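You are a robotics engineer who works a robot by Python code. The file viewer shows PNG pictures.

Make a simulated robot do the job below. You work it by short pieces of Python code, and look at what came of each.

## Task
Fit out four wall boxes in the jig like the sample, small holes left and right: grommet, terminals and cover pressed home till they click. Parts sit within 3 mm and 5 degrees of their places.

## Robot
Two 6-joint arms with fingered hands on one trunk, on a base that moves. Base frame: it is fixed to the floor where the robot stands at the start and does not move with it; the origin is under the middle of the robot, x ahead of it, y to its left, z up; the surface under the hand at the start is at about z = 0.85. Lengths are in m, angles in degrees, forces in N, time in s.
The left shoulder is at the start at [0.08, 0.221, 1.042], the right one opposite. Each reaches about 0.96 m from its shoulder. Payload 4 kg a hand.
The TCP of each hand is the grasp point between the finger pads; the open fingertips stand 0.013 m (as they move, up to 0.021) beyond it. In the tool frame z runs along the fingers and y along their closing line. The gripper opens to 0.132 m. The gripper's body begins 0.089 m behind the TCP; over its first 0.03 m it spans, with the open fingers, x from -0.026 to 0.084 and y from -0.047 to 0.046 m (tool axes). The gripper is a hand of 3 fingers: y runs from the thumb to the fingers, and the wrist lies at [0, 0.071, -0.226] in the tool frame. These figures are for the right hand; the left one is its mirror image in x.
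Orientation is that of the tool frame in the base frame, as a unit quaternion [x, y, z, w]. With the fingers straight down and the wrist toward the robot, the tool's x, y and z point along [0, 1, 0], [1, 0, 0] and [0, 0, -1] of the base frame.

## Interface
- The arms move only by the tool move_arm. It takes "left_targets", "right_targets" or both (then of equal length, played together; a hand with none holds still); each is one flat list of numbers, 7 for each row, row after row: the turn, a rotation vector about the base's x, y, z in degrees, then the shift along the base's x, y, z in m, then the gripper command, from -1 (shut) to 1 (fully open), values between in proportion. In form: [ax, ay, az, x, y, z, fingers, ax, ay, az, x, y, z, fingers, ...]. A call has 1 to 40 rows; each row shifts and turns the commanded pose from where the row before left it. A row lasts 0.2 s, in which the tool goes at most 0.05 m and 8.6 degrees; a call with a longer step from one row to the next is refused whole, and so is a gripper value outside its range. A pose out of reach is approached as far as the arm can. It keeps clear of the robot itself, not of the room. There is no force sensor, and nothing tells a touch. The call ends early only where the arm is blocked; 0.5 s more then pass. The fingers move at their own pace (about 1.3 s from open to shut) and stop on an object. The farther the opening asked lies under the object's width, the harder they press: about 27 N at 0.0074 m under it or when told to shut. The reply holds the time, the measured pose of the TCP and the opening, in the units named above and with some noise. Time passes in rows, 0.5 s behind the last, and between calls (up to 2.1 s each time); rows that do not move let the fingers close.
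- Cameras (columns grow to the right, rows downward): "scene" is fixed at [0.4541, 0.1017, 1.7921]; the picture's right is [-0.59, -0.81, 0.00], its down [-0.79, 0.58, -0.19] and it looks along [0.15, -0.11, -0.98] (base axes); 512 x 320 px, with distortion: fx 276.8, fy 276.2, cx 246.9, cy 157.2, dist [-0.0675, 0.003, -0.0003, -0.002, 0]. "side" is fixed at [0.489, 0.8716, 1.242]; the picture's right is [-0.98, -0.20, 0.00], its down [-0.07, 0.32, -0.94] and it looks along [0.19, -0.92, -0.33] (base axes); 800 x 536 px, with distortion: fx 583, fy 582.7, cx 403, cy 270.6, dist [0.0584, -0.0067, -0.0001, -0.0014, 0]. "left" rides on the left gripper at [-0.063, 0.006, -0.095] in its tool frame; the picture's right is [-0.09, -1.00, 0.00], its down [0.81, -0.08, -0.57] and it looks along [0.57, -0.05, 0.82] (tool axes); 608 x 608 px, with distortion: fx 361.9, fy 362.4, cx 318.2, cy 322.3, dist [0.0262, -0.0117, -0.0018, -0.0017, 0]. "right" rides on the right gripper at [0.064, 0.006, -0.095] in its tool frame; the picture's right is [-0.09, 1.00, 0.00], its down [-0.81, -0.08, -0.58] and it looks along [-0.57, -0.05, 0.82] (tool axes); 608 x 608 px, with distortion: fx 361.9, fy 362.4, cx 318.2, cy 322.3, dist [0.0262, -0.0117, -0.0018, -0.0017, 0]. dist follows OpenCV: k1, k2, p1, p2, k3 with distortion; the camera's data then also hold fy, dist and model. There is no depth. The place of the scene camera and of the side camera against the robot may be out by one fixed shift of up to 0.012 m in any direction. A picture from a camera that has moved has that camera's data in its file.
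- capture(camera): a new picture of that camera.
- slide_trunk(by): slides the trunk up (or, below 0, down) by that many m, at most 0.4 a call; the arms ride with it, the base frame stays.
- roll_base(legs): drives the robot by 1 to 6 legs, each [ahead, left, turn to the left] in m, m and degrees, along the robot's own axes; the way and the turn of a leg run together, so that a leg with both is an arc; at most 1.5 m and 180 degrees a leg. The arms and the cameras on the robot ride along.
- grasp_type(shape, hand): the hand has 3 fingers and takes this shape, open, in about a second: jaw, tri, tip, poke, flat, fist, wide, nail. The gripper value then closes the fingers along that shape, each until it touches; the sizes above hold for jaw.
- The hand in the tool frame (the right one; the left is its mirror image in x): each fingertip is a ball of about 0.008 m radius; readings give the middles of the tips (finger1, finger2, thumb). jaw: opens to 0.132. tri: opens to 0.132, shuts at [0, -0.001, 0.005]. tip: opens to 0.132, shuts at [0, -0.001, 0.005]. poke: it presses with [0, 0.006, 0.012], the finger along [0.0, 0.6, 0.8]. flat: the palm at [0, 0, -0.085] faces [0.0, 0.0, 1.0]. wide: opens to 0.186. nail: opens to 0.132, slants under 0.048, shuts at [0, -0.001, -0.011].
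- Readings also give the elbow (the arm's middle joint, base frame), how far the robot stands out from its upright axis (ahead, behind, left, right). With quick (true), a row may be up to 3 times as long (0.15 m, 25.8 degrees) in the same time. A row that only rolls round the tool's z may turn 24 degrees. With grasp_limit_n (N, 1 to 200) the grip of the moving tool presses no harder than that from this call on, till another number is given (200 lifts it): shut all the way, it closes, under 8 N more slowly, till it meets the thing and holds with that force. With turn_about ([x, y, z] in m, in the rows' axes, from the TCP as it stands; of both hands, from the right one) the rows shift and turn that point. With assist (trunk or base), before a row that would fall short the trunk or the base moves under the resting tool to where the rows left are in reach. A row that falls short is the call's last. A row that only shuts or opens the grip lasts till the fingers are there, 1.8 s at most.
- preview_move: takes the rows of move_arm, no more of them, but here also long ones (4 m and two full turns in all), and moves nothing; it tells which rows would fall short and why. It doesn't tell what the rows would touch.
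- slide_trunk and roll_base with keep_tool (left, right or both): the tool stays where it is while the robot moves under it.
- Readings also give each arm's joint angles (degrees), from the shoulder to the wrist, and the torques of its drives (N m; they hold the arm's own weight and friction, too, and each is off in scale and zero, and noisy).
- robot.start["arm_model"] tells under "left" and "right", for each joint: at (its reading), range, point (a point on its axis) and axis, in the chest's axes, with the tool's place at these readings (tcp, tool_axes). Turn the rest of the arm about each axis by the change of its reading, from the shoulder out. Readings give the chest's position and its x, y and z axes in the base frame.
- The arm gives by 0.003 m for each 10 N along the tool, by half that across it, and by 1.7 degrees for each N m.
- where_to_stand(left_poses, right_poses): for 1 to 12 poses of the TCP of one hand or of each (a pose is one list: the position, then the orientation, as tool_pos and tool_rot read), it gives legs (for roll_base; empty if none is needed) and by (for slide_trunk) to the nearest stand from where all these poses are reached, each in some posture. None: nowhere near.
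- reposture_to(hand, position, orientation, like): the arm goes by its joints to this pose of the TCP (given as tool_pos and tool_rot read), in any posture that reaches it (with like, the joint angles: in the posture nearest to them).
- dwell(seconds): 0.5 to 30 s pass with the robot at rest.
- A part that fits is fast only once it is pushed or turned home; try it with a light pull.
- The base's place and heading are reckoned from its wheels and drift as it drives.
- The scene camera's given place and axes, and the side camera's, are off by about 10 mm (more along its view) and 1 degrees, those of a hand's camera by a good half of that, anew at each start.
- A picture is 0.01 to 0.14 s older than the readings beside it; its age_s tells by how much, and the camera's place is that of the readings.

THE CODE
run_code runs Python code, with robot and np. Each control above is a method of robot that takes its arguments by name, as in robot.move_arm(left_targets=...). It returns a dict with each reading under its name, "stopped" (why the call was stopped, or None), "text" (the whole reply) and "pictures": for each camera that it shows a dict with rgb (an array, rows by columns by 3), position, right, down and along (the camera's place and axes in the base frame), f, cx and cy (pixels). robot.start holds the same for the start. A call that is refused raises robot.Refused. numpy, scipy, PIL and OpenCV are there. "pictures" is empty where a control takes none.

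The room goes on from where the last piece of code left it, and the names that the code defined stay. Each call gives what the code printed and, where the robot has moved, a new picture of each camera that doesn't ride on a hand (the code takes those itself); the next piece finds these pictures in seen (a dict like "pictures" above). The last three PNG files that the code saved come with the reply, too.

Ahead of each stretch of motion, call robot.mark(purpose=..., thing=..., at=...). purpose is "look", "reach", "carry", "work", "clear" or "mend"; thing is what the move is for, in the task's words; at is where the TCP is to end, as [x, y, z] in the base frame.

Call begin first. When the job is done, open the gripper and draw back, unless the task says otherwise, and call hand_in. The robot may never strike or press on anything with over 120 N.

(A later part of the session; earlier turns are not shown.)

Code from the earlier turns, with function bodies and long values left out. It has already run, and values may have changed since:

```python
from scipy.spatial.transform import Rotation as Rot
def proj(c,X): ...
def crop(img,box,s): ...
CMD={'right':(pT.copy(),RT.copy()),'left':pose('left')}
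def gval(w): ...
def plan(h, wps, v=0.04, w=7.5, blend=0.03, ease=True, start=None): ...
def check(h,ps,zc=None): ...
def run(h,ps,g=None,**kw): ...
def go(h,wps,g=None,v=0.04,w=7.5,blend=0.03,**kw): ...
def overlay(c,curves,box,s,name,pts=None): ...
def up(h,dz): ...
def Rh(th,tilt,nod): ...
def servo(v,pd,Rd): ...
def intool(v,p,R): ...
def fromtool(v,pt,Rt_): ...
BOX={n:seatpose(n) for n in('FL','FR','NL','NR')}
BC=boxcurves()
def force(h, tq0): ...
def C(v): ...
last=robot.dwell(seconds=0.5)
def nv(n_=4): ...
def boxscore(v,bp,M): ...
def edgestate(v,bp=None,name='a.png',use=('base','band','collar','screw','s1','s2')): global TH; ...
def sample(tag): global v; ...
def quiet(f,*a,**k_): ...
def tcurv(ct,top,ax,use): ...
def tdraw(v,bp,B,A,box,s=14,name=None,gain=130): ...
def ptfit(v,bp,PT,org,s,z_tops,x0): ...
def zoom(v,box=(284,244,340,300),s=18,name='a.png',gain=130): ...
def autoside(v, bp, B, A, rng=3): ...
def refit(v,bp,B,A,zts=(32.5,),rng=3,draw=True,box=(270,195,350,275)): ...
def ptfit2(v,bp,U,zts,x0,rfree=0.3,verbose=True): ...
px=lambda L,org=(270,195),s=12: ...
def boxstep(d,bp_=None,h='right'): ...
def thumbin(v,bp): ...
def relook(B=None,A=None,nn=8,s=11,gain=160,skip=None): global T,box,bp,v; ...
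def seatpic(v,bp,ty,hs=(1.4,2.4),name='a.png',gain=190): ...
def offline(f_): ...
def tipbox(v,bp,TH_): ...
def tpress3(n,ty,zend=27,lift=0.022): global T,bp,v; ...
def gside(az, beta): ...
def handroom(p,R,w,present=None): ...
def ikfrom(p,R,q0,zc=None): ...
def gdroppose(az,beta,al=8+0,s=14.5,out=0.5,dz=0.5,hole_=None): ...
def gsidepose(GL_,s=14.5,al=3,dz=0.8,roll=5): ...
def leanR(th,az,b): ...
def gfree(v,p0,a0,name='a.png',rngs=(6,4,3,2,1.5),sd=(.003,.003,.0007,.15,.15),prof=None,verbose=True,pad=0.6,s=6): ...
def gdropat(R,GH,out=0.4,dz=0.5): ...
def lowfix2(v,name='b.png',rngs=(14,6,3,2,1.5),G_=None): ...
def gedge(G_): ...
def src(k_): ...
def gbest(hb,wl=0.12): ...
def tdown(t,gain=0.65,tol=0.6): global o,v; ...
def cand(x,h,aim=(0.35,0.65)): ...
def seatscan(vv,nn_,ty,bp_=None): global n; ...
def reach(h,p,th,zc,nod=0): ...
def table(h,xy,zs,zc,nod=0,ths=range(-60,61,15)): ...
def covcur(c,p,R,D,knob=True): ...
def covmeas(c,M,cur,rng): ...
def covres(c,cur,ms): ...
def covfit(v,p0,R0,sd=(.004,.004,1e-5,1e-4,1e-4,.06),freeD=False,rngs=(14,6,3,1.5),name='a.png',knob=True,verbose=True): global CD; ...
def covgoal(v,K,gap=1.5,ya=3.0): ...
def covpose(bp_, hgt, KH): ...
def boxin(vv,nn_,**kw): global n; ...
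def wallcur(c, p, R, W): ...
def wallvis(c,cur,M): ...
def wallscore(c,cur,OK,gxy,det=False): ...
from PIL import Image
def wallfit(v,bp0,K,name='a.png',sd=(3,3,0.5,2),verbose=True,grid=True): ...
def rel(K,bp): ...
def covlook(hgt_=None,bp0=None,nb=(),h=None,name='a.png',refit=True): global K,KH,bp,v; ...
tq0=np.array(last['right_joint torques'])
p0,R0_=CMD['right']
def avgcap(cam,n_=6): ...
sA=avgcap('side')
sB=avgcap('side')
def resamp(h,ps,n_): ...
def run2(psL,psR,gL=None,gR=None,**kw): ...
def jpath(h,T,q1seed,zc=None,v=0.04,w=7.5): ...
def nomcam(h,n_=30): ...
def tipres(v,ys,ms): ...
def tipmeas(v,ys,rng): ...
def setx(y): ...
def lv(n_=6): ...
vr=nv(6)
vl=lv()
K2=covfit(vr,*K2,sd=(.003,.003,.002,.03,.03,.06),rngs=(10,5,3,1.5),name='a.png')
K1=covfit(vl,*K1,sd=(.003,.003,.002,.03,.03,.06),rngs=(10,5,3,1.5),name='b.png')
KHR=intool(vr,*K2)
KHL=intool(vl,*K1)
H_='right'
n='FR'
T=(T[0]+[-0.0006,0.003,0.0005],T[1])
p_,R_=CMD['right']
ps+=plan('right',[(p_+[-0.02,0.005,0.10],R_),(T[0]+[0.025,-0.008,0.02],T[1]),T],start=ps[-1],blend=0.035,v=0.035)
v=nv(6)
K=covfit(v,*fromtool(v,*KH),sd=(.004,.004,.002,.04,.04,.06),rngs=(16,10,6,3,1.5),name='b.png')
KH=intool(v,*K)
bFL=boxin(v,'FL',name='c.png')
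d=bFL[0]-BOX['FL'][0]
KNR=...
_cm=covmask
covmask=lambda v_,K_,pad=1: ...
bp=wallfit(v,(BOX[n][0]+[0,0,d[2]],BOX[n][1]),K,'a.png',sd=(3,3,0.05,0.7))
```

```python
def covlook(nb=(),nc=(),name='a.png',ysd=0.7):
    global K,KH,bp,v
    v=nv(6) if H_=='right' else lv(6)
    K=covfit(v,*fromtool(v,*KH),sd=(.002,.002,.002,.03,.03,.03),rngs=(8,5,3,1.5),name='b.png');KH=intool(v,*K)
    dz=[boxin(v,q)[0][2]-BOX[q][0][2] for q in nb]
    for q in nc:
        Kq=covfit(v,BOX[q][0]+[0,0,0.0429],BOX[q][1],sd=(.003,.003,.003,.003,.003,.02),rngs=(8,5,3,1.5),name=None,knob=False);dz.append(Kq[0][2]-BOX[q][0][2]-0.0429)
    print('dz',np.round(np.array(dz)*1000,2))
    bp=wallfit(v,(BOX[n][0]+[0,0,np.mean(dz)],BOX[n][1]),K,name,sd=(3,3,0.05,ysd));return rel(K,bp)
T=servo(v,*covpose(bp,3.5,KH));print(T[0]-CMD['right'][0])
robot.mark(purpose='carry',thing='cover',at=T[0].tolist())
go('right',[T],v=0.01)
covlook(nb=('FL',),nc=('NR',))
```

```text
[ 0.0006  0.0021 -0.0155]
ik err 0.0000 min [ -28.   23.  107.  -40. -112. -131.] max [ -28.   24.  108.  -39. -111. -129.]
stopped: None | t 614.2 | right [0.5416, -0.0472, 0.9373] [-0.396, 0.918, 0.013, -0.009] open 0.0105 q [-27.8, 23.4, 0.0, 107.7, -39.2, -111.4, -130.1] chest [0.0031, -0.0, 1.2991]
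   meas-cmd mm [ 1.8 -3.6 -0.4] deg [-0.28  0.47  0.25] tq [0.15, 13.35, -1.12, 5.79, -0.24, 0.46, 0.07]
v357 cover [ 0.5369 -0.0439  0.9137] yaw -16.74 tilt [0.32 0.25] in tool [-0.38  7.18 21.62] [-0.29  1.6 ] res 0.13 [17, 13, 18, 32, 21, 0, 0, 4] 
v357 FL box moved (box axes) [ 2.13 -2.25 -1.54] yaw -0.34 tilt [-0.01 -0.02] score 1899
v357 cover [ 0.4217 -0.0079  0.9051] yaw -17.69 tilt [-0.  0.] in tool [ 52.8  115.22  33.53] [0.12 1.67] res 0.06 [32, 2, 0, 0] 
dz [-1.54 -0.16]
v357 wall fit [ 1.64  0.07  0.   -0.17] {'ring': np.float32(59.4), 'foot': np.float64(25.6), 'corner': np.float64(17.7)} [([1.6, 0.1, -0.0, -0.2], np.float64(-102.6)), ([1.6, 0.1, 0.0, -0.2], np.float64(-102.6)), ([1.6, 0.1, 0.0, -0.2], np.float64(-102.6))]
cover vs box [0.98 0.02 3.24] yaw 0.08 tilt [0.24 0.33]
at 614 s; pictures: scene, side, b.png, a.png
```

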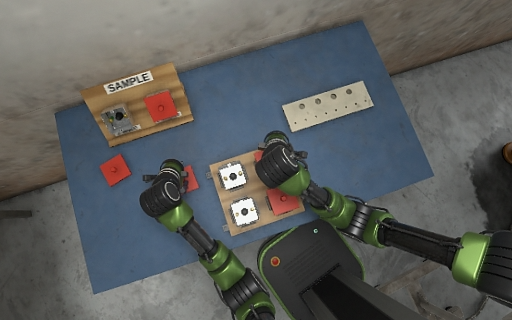

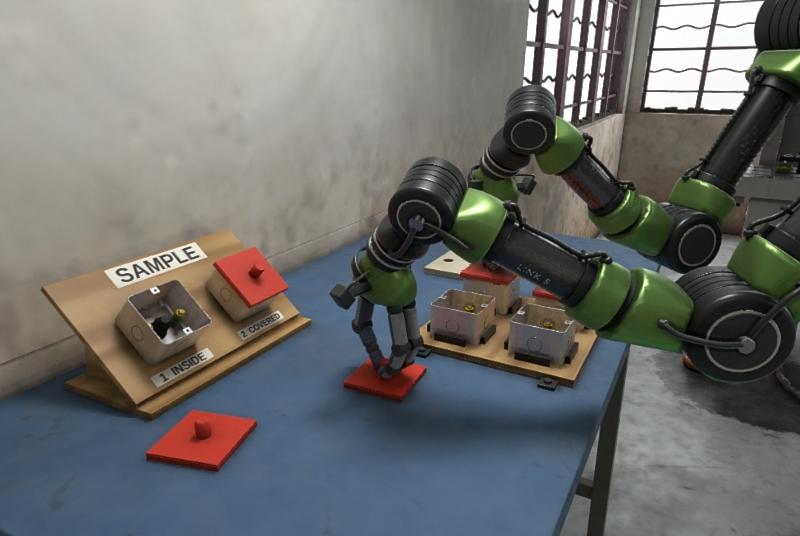

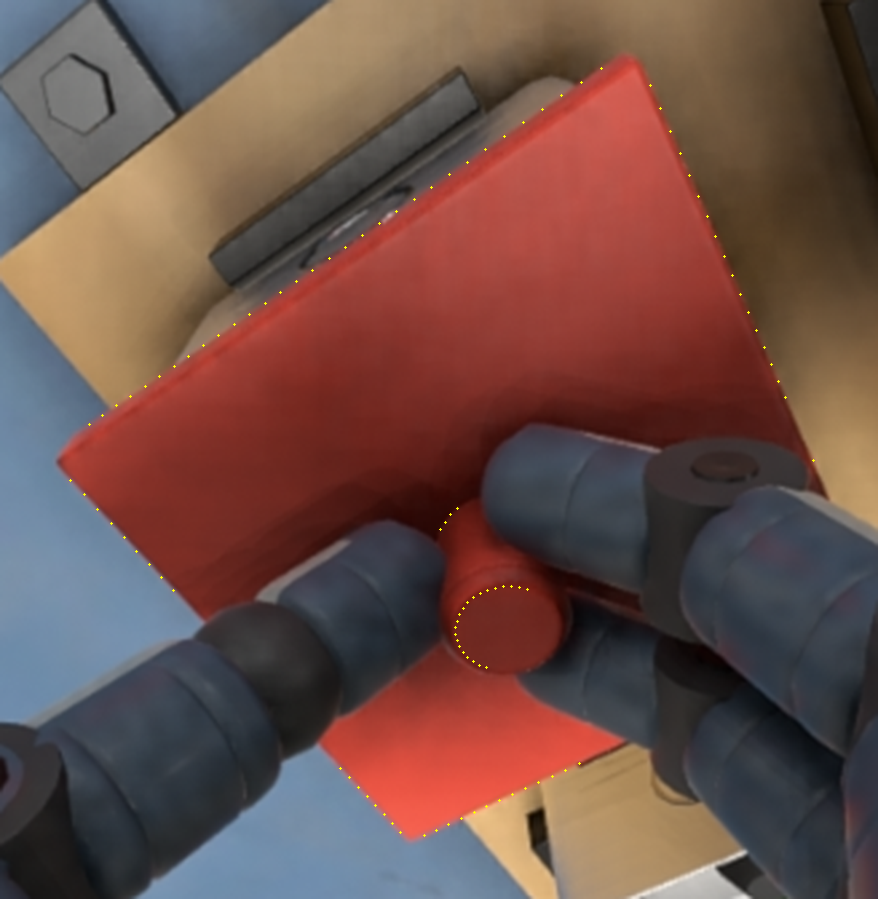

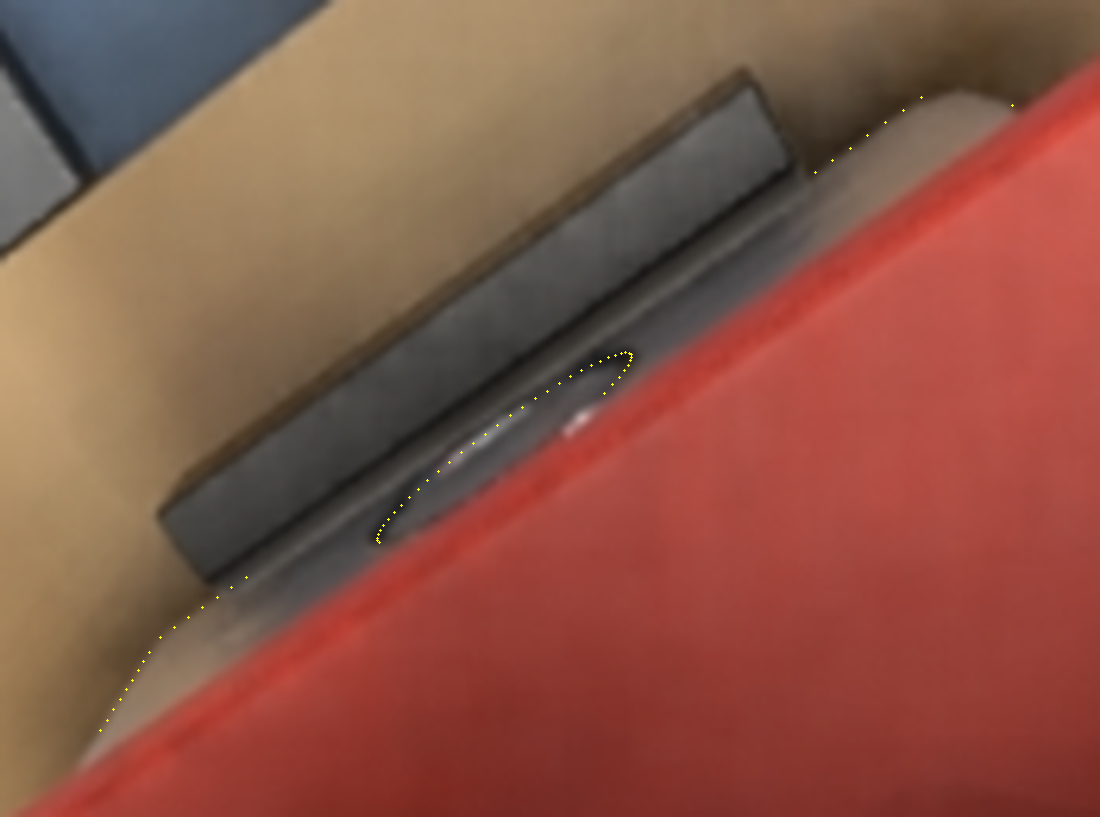

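```python
def covdown():
    global tq0
    tq0=np.array(last[H_+'_joint torques'])
    T1=servo(v,*covpose(bp,2.0,KH));T2=servo(v,*covpose(bp,-1.0,KH));T=servo(v,*covpose(bp,-5.0,KH));print(T[0]-CMD[H_][0])
    robot.mark(purpose='carry',thing='cover',at=T[0].tolist())
    assert check(H_,[T1,T2,T])<1e-3
    run(H_,[T1,T2,T]);print('F',force(H_,tq0).round(1))
covdown()
covlook(nb=('FL',),nc=('NR',))
```

```text
[-0.0011  0.0002 -0.0082]
ik err 0.0000 min [ -28.   22.  107.  -39. -111. -129.] max [ -28.   23.  108.  -39. -110. -128.]
stopped: None | t 615.1 | right [0.5423, -0.0461, 0.9299] [-0.396, 0.918, 0.015, -0.004] open 0.0105 q [-27.8, 22.4, 0.0, 107.8, -38.7, -110.4, -129.0] chest [0.0031, -0.0, 1.2991]
   meas-cmd mm [ 3.6 -2.6  0.4] deg [-0.09  0.35  0.32] tq [-0.89, 13.13, -1.16, 5.77, -0.17, 0.21, 0.01]
F [ 1.6 -1.4 -0.1]
v358 cover [ 0.5345 -0.0413  0.9066] yaw -16.75 tilt [-0.01 -0.21] in tool [-0.45  7.07 21.58] [-0.22  1.55] res 0.14 [17, 13, 18, 32, 21, 0, 0, 5] 
v358 FL box moved (box axes) [ 0.1  -1.03 -0.34] yaw -0.11 tilt [-0.01 -0.03] score 1901
v358 cover [ 0.4206 -0.0067  0.9063] yaw -17.55 tilt [-0. -0.] in tool [ 52.63 113.56  24.67] [-0.37  1.69] res 0.07 [32, 1, 0, 0] 
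dz [-0.34  1.09]
v358 wall fit [-0.14  1.68 -0.    0.02] {'ring': np.float32(67.7), 'foot': np.float64(26.0), 'corner': np.float64(20.3)} [([-0.1, 1.7, 0.0, 0.0], np.float64(-113.8)), ([-0.1, 1.7, 0.0, 0.0], np.float64(-113.8)), ([-0.1, 1.7, 0.0, 0.0], np.float64(-113.8))]
cover vs box [-0.3   0.21 -5.08] yaw -0.13 tilt [ 0.05 -0.21]
at 615 s; pictures: scene, side, b.png, a.png
```

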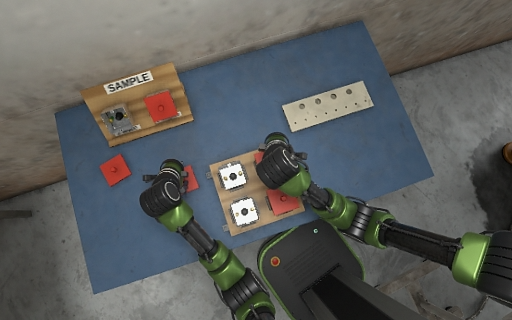

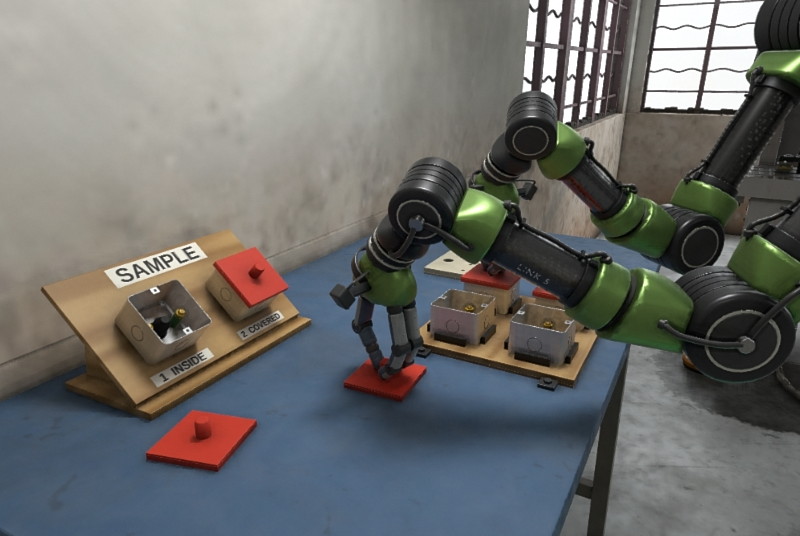

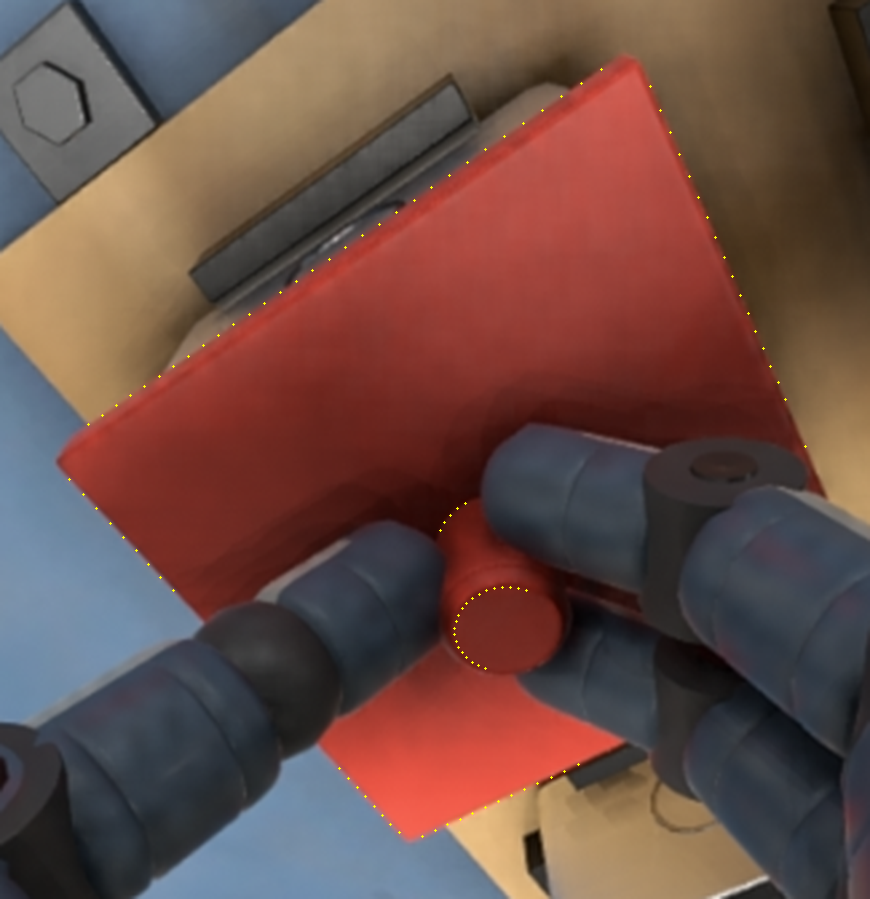

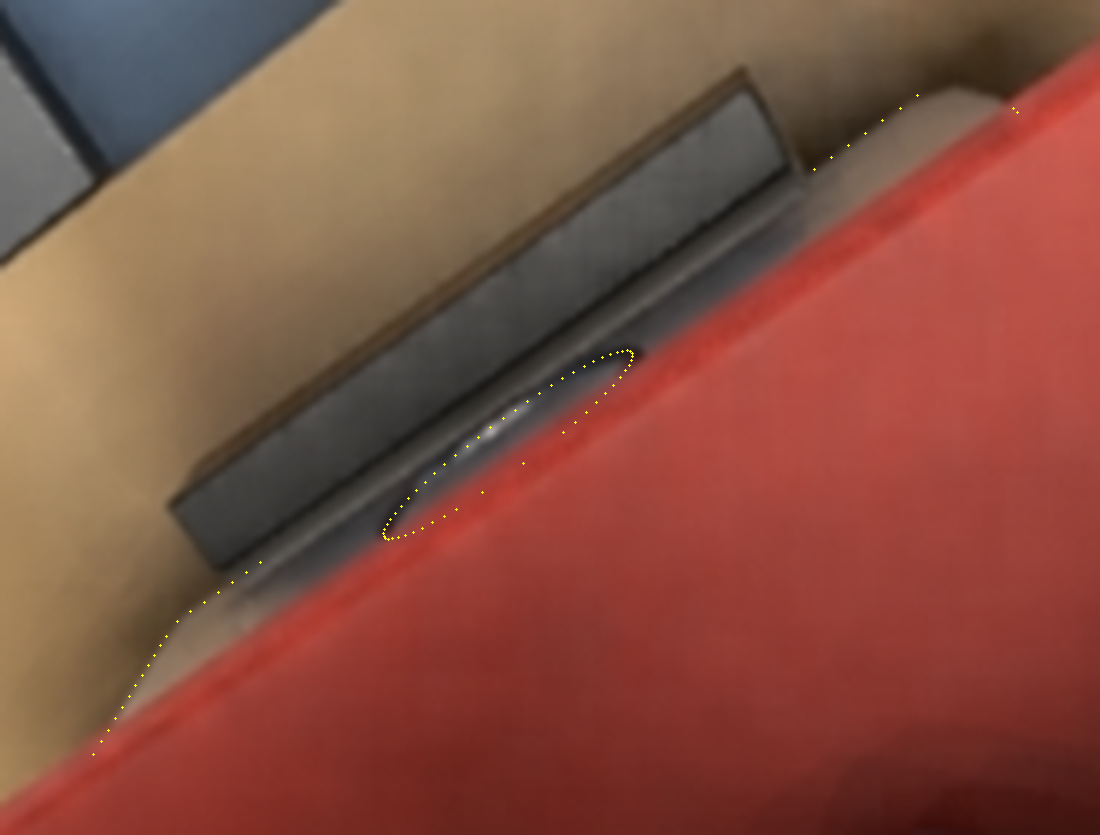

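```python
def covpress(d=0.012):
    global p0,R0_,sA
    p0,R0_=CMD[H_];robot.mark(purpose='work',thing='cover',at=(p0+[0,0,-0.002]).tolist())
    go(H_,[(p0+[0,0,-d],R0_)],v=0.004);print('F',force(H_,tq0).round(1));sA=avgcap('side')
covpress()
covlook(nb=('FL',),nc=('NR',))
```

```text
ik err 0.0000 min [ -28.   21.  106.  -39. -110. -128.] max [ -28.   22.  107.  -38. -109. -127.]
stopped: None | t 616.5 | right [0.5418, -0.0465, 0.9276] [-0.396, 0.918, 0.014, 0.0] open 0.0113 q [-27.7, 22.2, 0.0, 107.4, -38.5, -109.7, -128.6] chest [0.0018, 0.0003, 1.2986]
   meas-cmd mm [ 3.1 -3.  10.1] deg [-0.02 -0.11  0.32] tq [-0.59, 4.12, -1.67, -2.14, 1.24, -0.33, 0.28]
F [-3.9 -3.2 23.7]
v359 cover [ 0.5345 -0.0428  0.9058] yaw -16.70 tilt [ 0.45 -0.15] in tool [-0.29  7.52 21.13] [-0.75  1.11] res 0.12 [16, 13, 18, 32, 15, 0, 0, 3] 
v359 FL box moved (box axes) [ 0.33 -2.21 -0.31] yaw -0.16 tilt [-0.01 -0.01] score 1902
v359 cover [ 0.4195 -0.008   0.9054] yaw -17.57 tilt [-0. -0.] in tool [ 53.41 115.05  23.93] [-0.54  1.54] res 0.08 [31, 0, 0, 0] 
dz [-0.31  0.11]
v359 wall fit [-0.1   0.15 -0.   -0.06] {'ring': np.float32(39.3), 'foot': np.float64(25.9), 'corner': np.float64(15.0)} [([-0.1, 0.2, -0.0, -0.1], np.float64(-80.2)), ([-0.1, 0.2, -0.0, -0.0], np.float64(-80.2)), ([0.0, 0.2, 0.0, -0.0], np.float64(-79.7))]
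cover vs box [ 0.14  0.23 -5.48] yaw 0.01 tilt [ 0.48 -0.01]
at 616 s; pictures: scene, side, b.png, a.png
```

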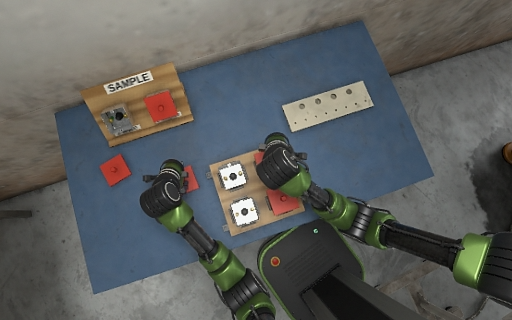

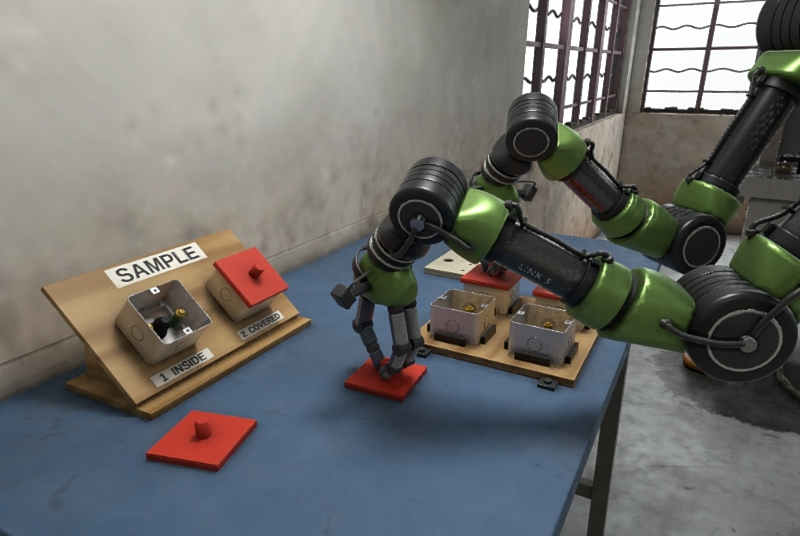

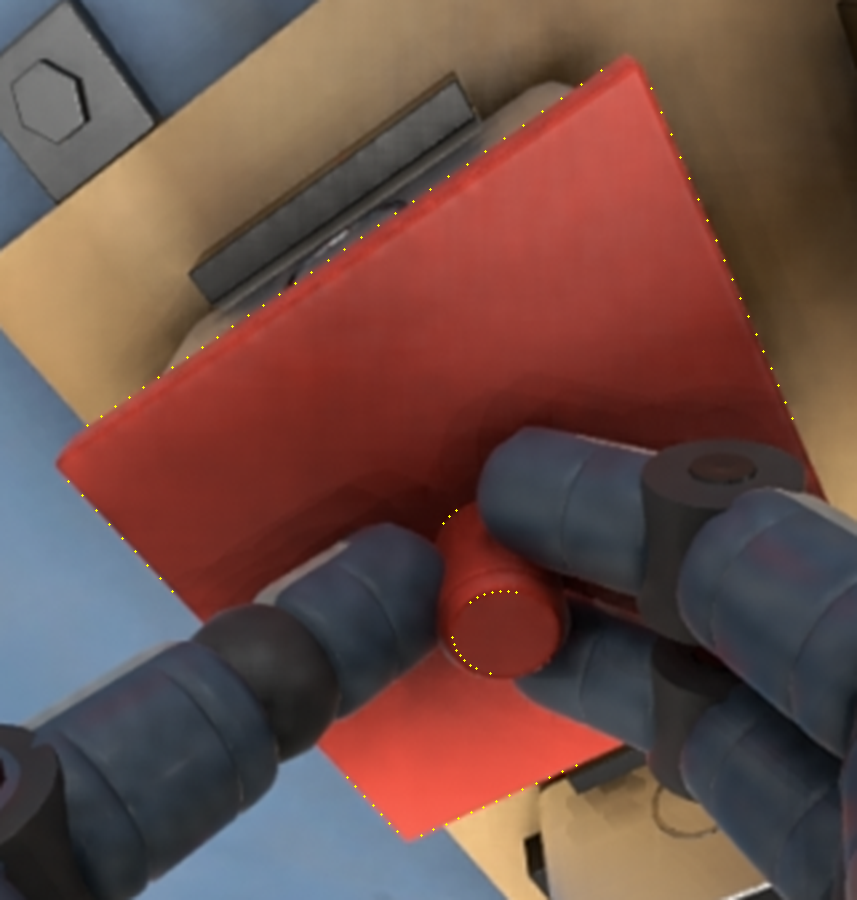

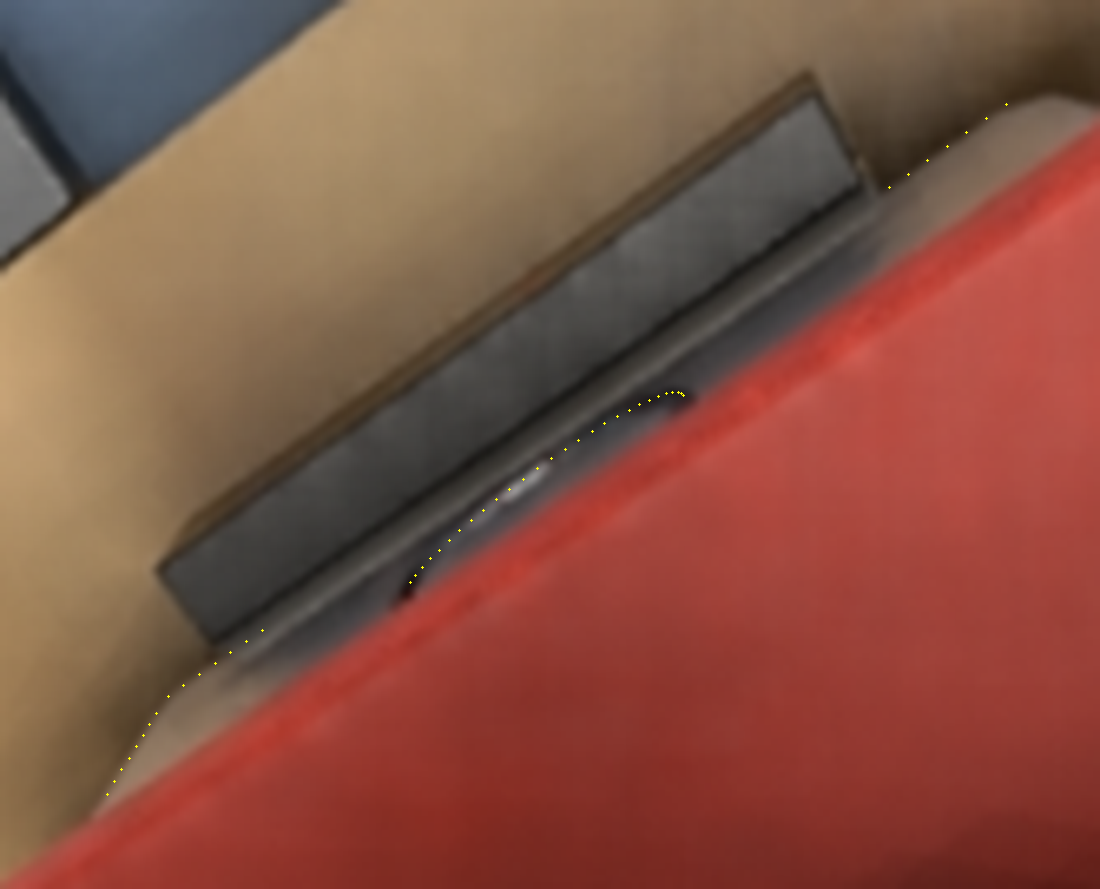

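```python
def covpull(d=0.003):
    global sB
    T=(p0+[0,0,d],R0_);robot.mark(purpose='work',thing='cover',at=T[0].tolist())
    go(H_,[T],v=0.008);print('F',force(H_,tq0).round(1));sB=avgcap('side')
    u=proj(C('D'),(BOX[n][0]+[0,0,0.035])[None])[0].round().astype(int);w=45 if n[1]=='R' else 55
    im=Image.new('RGB',(1440,720))
    for i,s_ in enumerate((sA,sB)): im.paste(crop(s_,np.r_[u-w,u+w],360/w),(720*i,0))
    im.save('c.png')
covpull()
covlook(nb=('FL',),nc=('NR',))
```

```text
ik err 0.0000 min [ -28.   22.  107.  -39. -111. -129.] max [ -28.   23.  108.  -39. -110. -127.]
stopped: None | t 617.5 | right [0.5404, -0.0478, 0.931] [-0.396, 0.918, 0.015, -0.004] open 0.0101 q [-27.6, 22.5, 0.0, 108.0, -38.6, -110.6, -129.3] chest [0.0042, 0.0004, 1.2984]
   meas-cmd mm [ 1.7 -4.3 -1.5] deg [-0.09  0.35  0.32] tq [0.33, 15.37, -0.98, 6.49, -0.5, 0.36, -0.12]
F [-0.3  0.2 -3.5]
v360 cover [ 0.5358 -0.0432  0.9081] yaw -16.86 tilt [-0.92 -0.64] in tool [-0.71  7.22 21.9 ] [0.7  2.01] res 0.12 [16, 13, 19, 32, 17, 0, 0, 3] 
v360 FL box moved (box axes) [ 1.49 -1.65 -0.7 ] yaw -0.28 tilt [-0.01 -0.01] score 1885
v360 cover [ 0.4214 -0.0072  0.9058] yaw -17.64 tilt [-0. -0.] in tool [ 51.9  115.    27.24] [-0.4   1.79] res 0.05 [32, 1, 0, 0] 
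dz [-0.7   0.56]
v360 wall fit [ 2.09  1.04  0.   -0.38] {'ring': np.float32(42.9), 'foot': np.float64(27.1), 'corner': np.float64(15.1)} [([2.4, 1.0, 0.0, -0.3], np.float64(-84.4)), ([2.4, 1.0, 0.0, -0.2], np.float64(-84.4)), ([1.5, 1.1, -0.0, -0.3], np.float64(-82.9))]
cover vs box [-0.67 -0.68 -3.12] yaw 0.17 tilt [-0.69 -0.88]
at 617 s; pictures: scene, side, c.png, b.png, a.png
```

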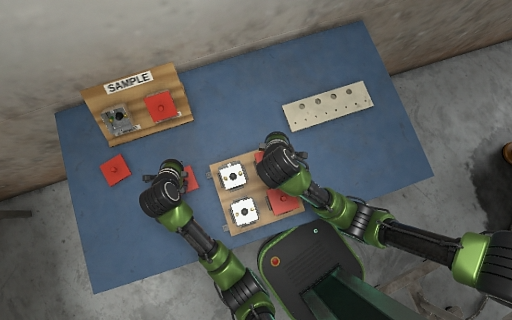

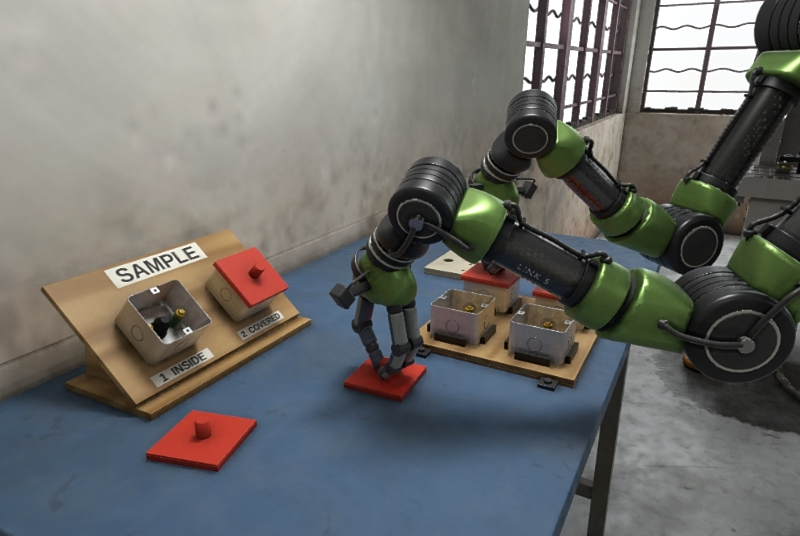

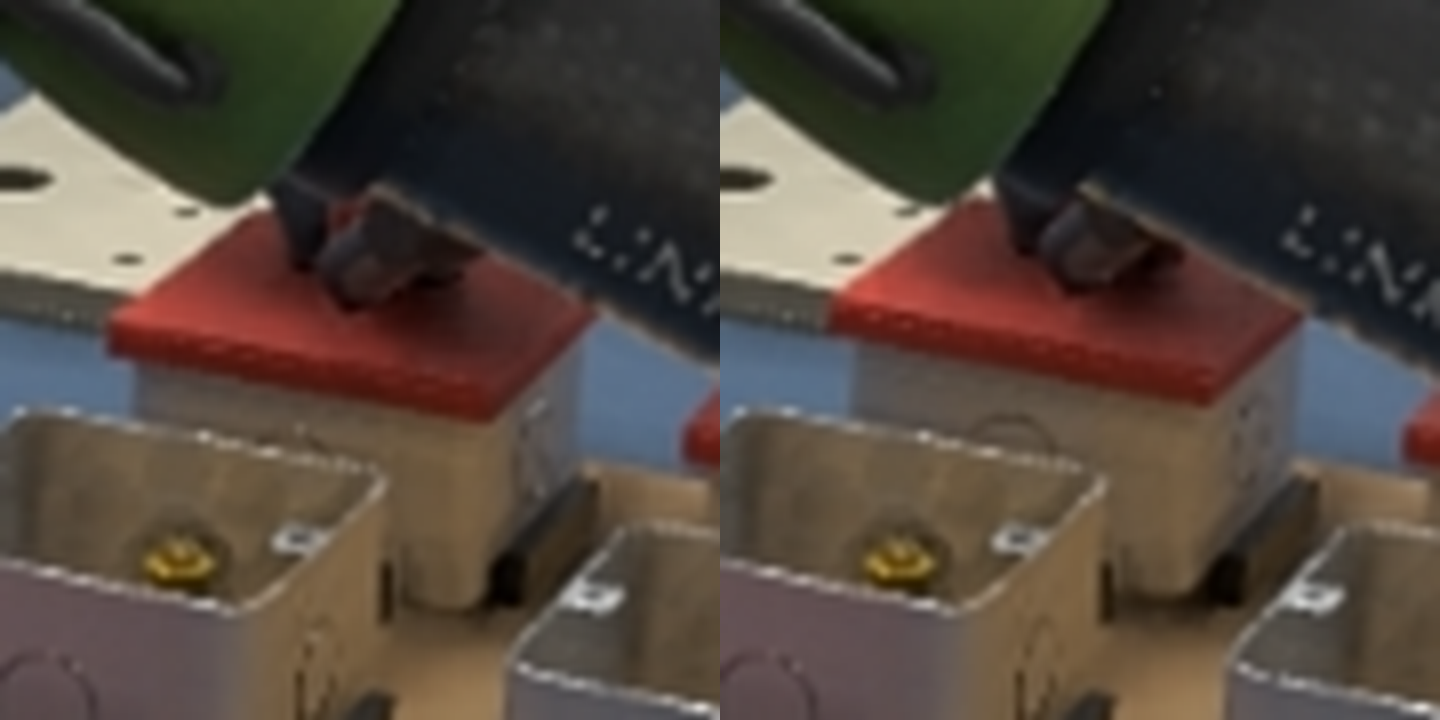

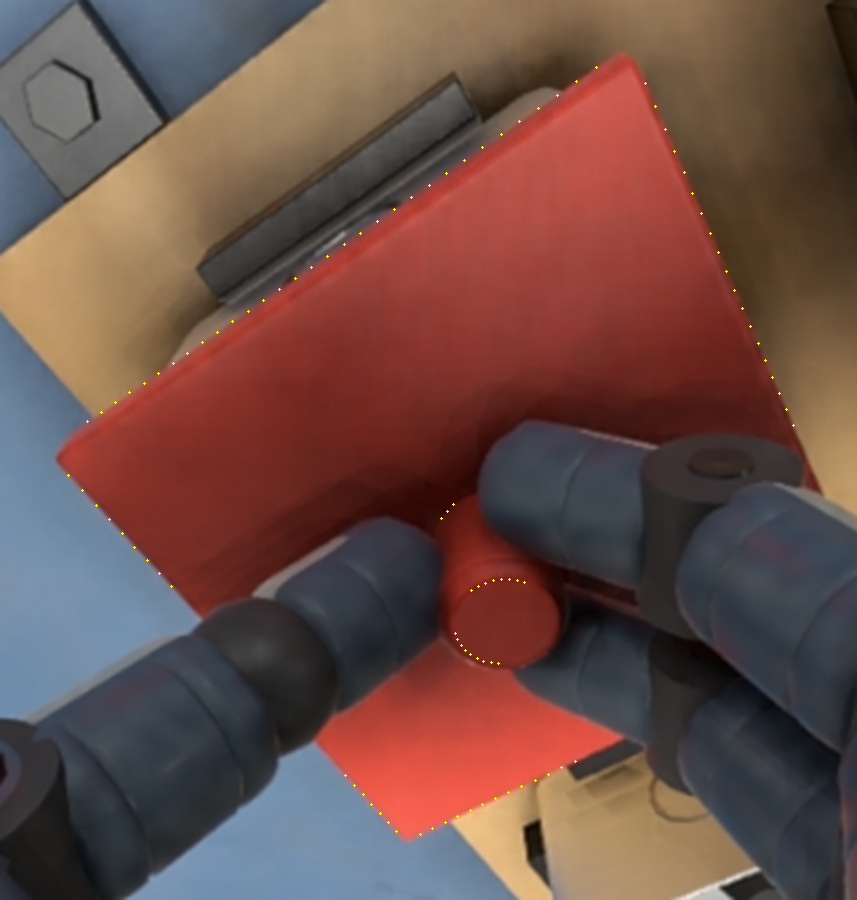

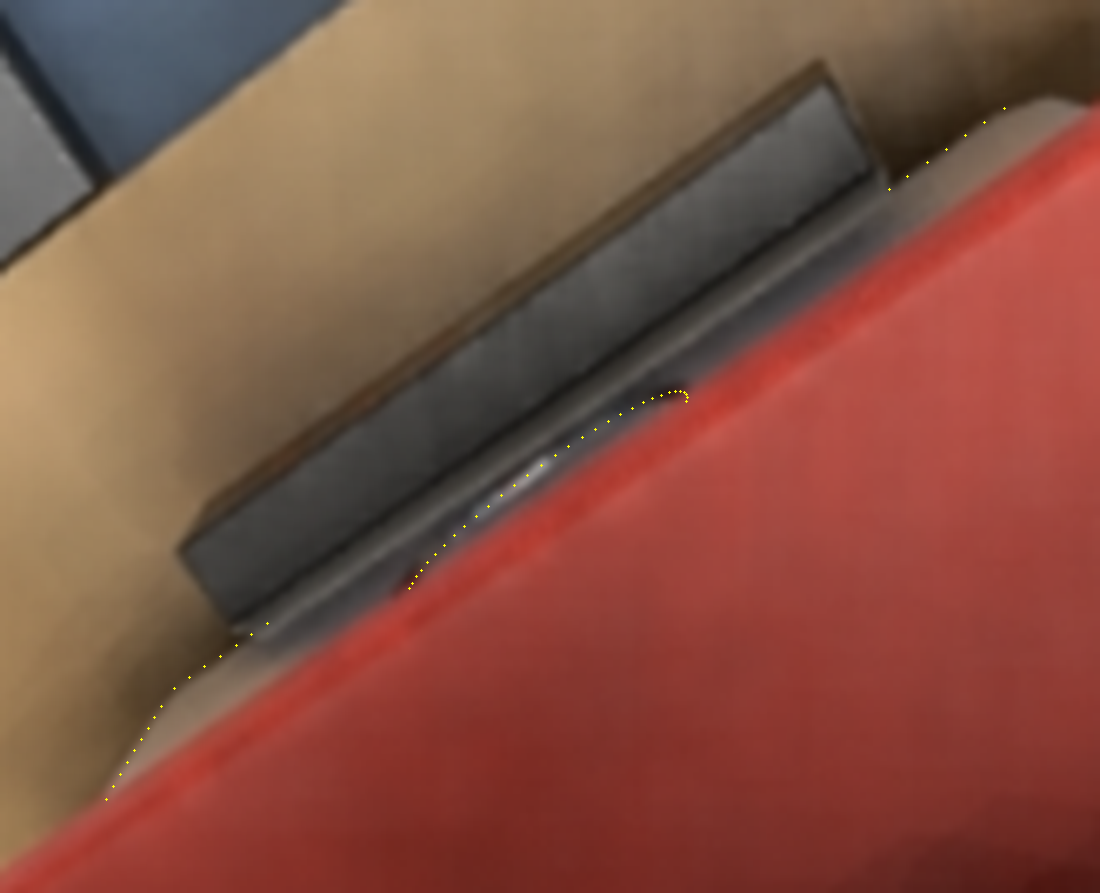

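```python
pS=(p0+[0,0,-0.0015],R0_)
restR=(np.array([0.52,-0.33,1.02]),Rh(-20,0,0))
psR=plan('right',[(pS[0]+[0.004,-0.002,0.06],R0_),restR],start=pS,blend=0.025)
H_='left';n='NL';KH=KHL
T=covpose(BOX['NL'],20,KH);T=(T[0]+[0.0015,0.0015,0.001],T[1]);print(T[0],np.degrees(np.arctan2(-T[1][1,1],-T[1][0,1])))
p_,R_=CMD['left']
psL=[up('left',0.004),up('left',0.014)]
psL+=plan('left',[(p_+[-0.005,0.0,0.10],R_),(T[0]+[0.022,0.012,0.02],T[1]),T],start=psL[-1],blend=0.035,v=0.035)
print(len(psL),len(psR));assert check('left',psL)<1e-3 and check('right',psR)<1e-3
for q,_ in psL: print(q.round(3),end=' ')
print()
for q,_ in psR: print(q.round(3),end=' ')
```

```text
[0.4596 0.1087 0.9545] -37.62569558559513
13 10
ik err 0.0000 min [ -12.    8.   91.   17. -107.  147.] max [  4.  31. 134.  23. -84. 164.]
ik err 0.0162 min [ -28.   22.  108.  -40. -115. -172.] max [  13.   27.  128.   -4. -110. -130.]
Traceback (most recent call last):
  File "code463", line 9, in <module>
    print(len(psL),len(psR));assert check('left',psL)<1e-3 and check('right',psR)<1e-3
                                    ^^^^^^^^^^^^^^^^^^^^^^^^^^^^^^^^^^^^^^^^^^^^^^^^^^
AssertionError
at 617 s; pictures: none, as the robot has not moved
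```

```python
for pr,th,nd in (([0.58,-0.32,1.0],-43,0),([0.56,-0.33,1.01],-43,15),([0.56,-0.33,1.01],-43,-15),([0.60,-0.32,1.0],-43,-10)):
    restR=(np.array(pr),Rh(th,0,nd));psR=plan('right',[(pS[0]+[0.010,-0.005,0.05],R0_),restR],start=pS,blend=0.02);print(pr,th,nd,len(psR),restR[1][:,2].round(2),end=' ');check('right',psR)
```

```text
[0.58, -0.32, 1.0] -43 0 10 [ 0.  0. -1.] ik err 0.0000 min [ -28.   24.  108.  -40. -114. -157.] max [   7.   27.  116.  -23. -106. -130.]
[0.56, -0.33, 1.01] -43 15 10 [ 0.19 -0.18 -0.97] ik err 0.0000 min [ -28.   18.  108.  -41. -114. -158.] max [   3.   27.  125.  -32.  -95. -130.]
[0.56, -0.33, 1.01] -43 -15 10 [-0.19  0.18 -0.97] ik err 0.0127 min [ -28.   25.  108.  -39. -115. -158.] max [  12.   32.  115.  -14. -112. -130.]
[0.6, -0.32, 1.0] -43 -10 10 [-0.13  0.12 -0.98] ik err 0.0000 min [ -28.   24.  103.  -39. -115. -156.] max [   9.   34.  111.  -17. -111. -130.]
at 617 s; pictures: none, as the robot has not moved
```

```python
restR=(np.array([0.58,-0.33,1.0]),Rh(-43,0,12))
psR=plan('right',[(pS[0]+[0.008,-0.004,0.05],R0_@Rot.from_euler('x',2,degrees=True).as_matrix()),restR],start=pS,blend=0.02)
assert check('right',psR)<1e-3
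robot.mark(purpose='clear',thing='cover',at=pS[0].tolist())
run('right',[pS,pS,pS],[-1,-1,gval(0.040)])
gR=[gval(0.040)]*3+[1.0]*(len(psL)-3);psR=psR+[psR[-1]]*(len(psL)-len(psR))
robot.mark(purpose='carry',thing='cover',at=T[0].tolist())
run2(psL,psR,gL=-1,gR=gR)
v=lv(6)
K=covfit(v,*fromtool(v,*KH),sd=(.004,.004,.002,.04,.04,.06),rngs=(16,10,6,3,1.5),name='b.png');KH=intool(v,*K)
Image.fromarray(C(v)['rgb'].astype(np.uint8)).resize((1000,1000)).save('a.png')
```

```text
ik err 0.0000 min [ -28.   21.  108.  -42. -113. -157.] max [   4.   26.  120.  -30.  -95. -130.]
stopped: None | t 619.4 | right [0.5405, -0.0475, 0.9281] [-0.395, 0.919, 0.014, -0.004] open 0.0488 q [-27.6, 22.3, 0.0, 107.8, -38.6, -110.2, -129.1] chest [0.004, 0.0002, 1.2985]
   meas-cmd mm [ 1.8 -4.   0.1] deg [-0.2   0.31  0.17] tq [-0.47, 13.53, -1.71, 4.82, 0.26, -0.14, 0.03]
stopped: None | t 622.8 | left [0.458, 0.1066, 0.9552] [-0.442, 0.897, 0.002, -0.003] open 0.0069 q [-12.5, 8.0, 0.0, 134.4, 16.3, -104.8, 164.6] chest [0.0027, -0.0003, 1.2984]
   meas-cmd mm [-1.6 -2.1  0.7] deg [-0.03 -0.    0.09]
stopped: None | t 622.8 | right [0.5828, -0.3362, 0.998] [-0.397, 0.912, -0.095, 0.04] open 0.1309 q [4.9, 21.4, 0.0, 119.7, -29.2, -95.1, -157.1] chest [0.0027, -0.0003, 1.2984]
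   meas-cmd mm [ 2.8 -6.2 -2. ] deg [0.01 0.22 0.03]
L361 cover [0.4558 0.1079 0.9308] yaw -17.28 tilt [ 1.03 -0.27] in tool [-0.72  3.56 22.19] [-0.16 -0.77] res 0.08 [25, 31, 8, 18, 12, 0, 0, 5]
at 623 s; pictures: scene, side, b.png, a.png
```

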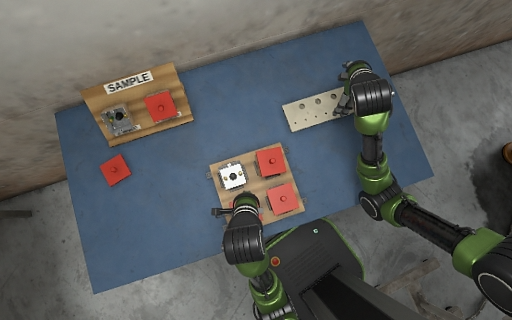

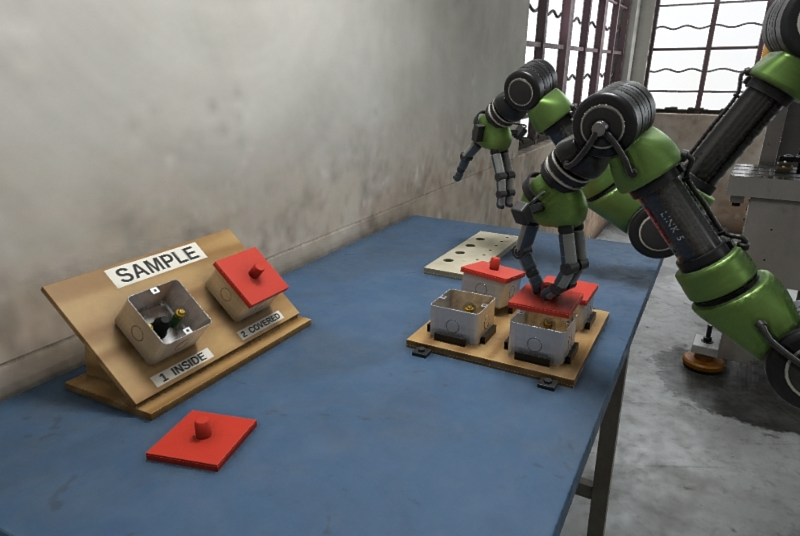

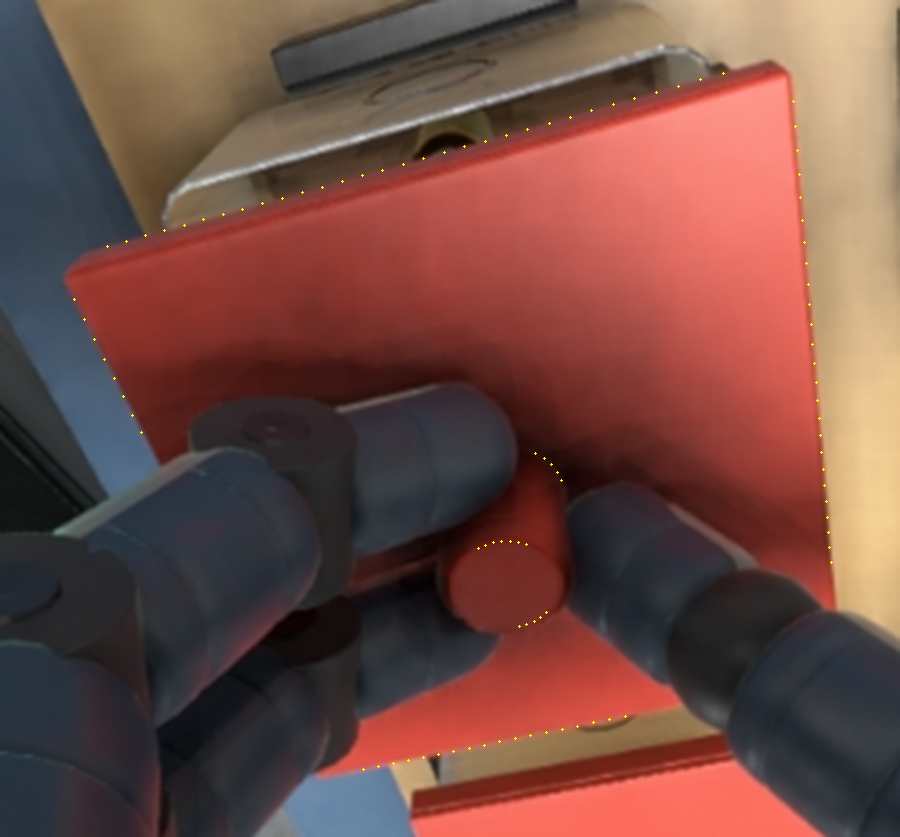

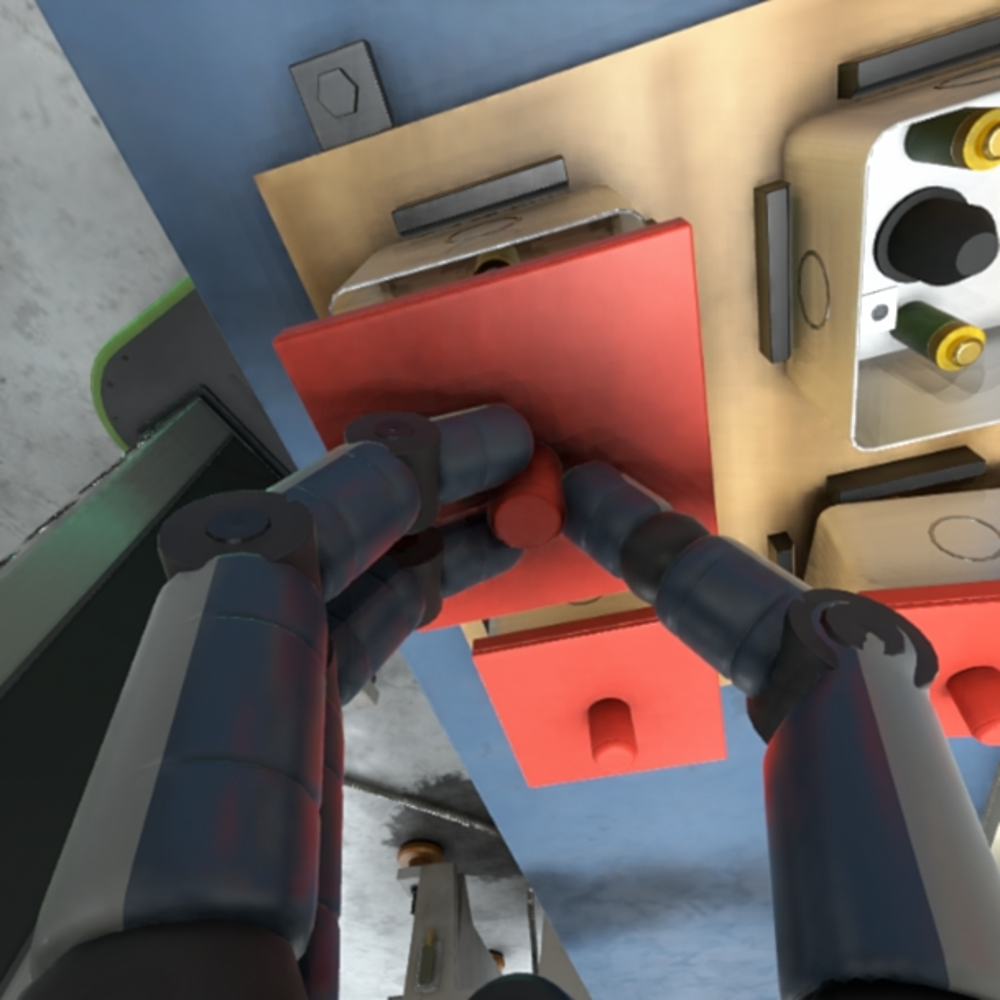

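```python
covlook(nb=('FL',),nc=('NR',))
def rimshow(name='c.png'):
    c=C(v);M=covmask(v,K);L=[]
    for nm,X,d in BC:
        if nm=='rim':
            uv=proj(c,bp[0]+X@bp[1].T);iu=np.clip(uv.round().astype(int),0,607);L.append(uv[M[iu[:,1],iu[:,0]]==0])
    uv=np.concatenate(L);lo=np.maximum(uv.min(0).astype(int)-15,0);hi=np.minimum(uv.max(0).astype(int)+15,608);overlay(c,[(uv,'red')],np.r_[lo,hi],1200/(hi-lo).max(),name)
rimshow()
```

```text
L362 cover [0.4558 0.1079 0.9308] yaw -17.29 tilt [ 1.06 -0.29] in tool [-0.72  3.56 22.19] [-0.17 -0.8 ] res 0.09 [25, 31, 8, 18, 11, 0, 0, 5] 
L362 FL box moved (box axes) [ 0.3  -0.6   0.26] yaw -0.19 tilt [0.02 0.01] score 1671
L362 cover [ 0.4216 -0.0062  0.9064] yaw -17.42 tilt [ 0.19 -0.3 ] in tool [110.45 -39.04  46.87] [ 0.38 -0.12] res 0.05 [14, 21, 32, 32] 
dz [0.26 1.2 ]
L362 wall fit [-2.76 -2.96 -0.    0.22] {'ring': np.float32(85.6), 'foot': np.float64(1.7), 'corner': np.float64(35.4)} [([-2.6, -3.0, 0.0, 0.2], np.float64(-121.7)), ([-1.3, -2.0, -0.0, 0.1], np.float64(-121.5)), ([-1.3, -2.0, 0.0, 0.1], np.float64(-121.5))]
cover vs box [ 3.54  0.85 18.72] yaw 0.02 tilt [1.1  0.04]
Traceback (most recent call last):
  File "code466", line 8, in <module>
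    rimshow()
    ~~~~~~~^^
  File "code466", line 7, in rimshow
    uv=np.concatenate(L);lo=np.maximum(uv.min(0).astype(int)-15,0);hi=np.minimum(uv.max(0).astype(int)+15,608);overlay(c,[(uv,'red')],np.r_[lo,hi],1200/(hi-lo).max(),name)
                                       ~~~~~~^^^
ValueError: zero-size array to reduction operation minimum which has no identity
at 623 s; pictures: b.png, a.png
```

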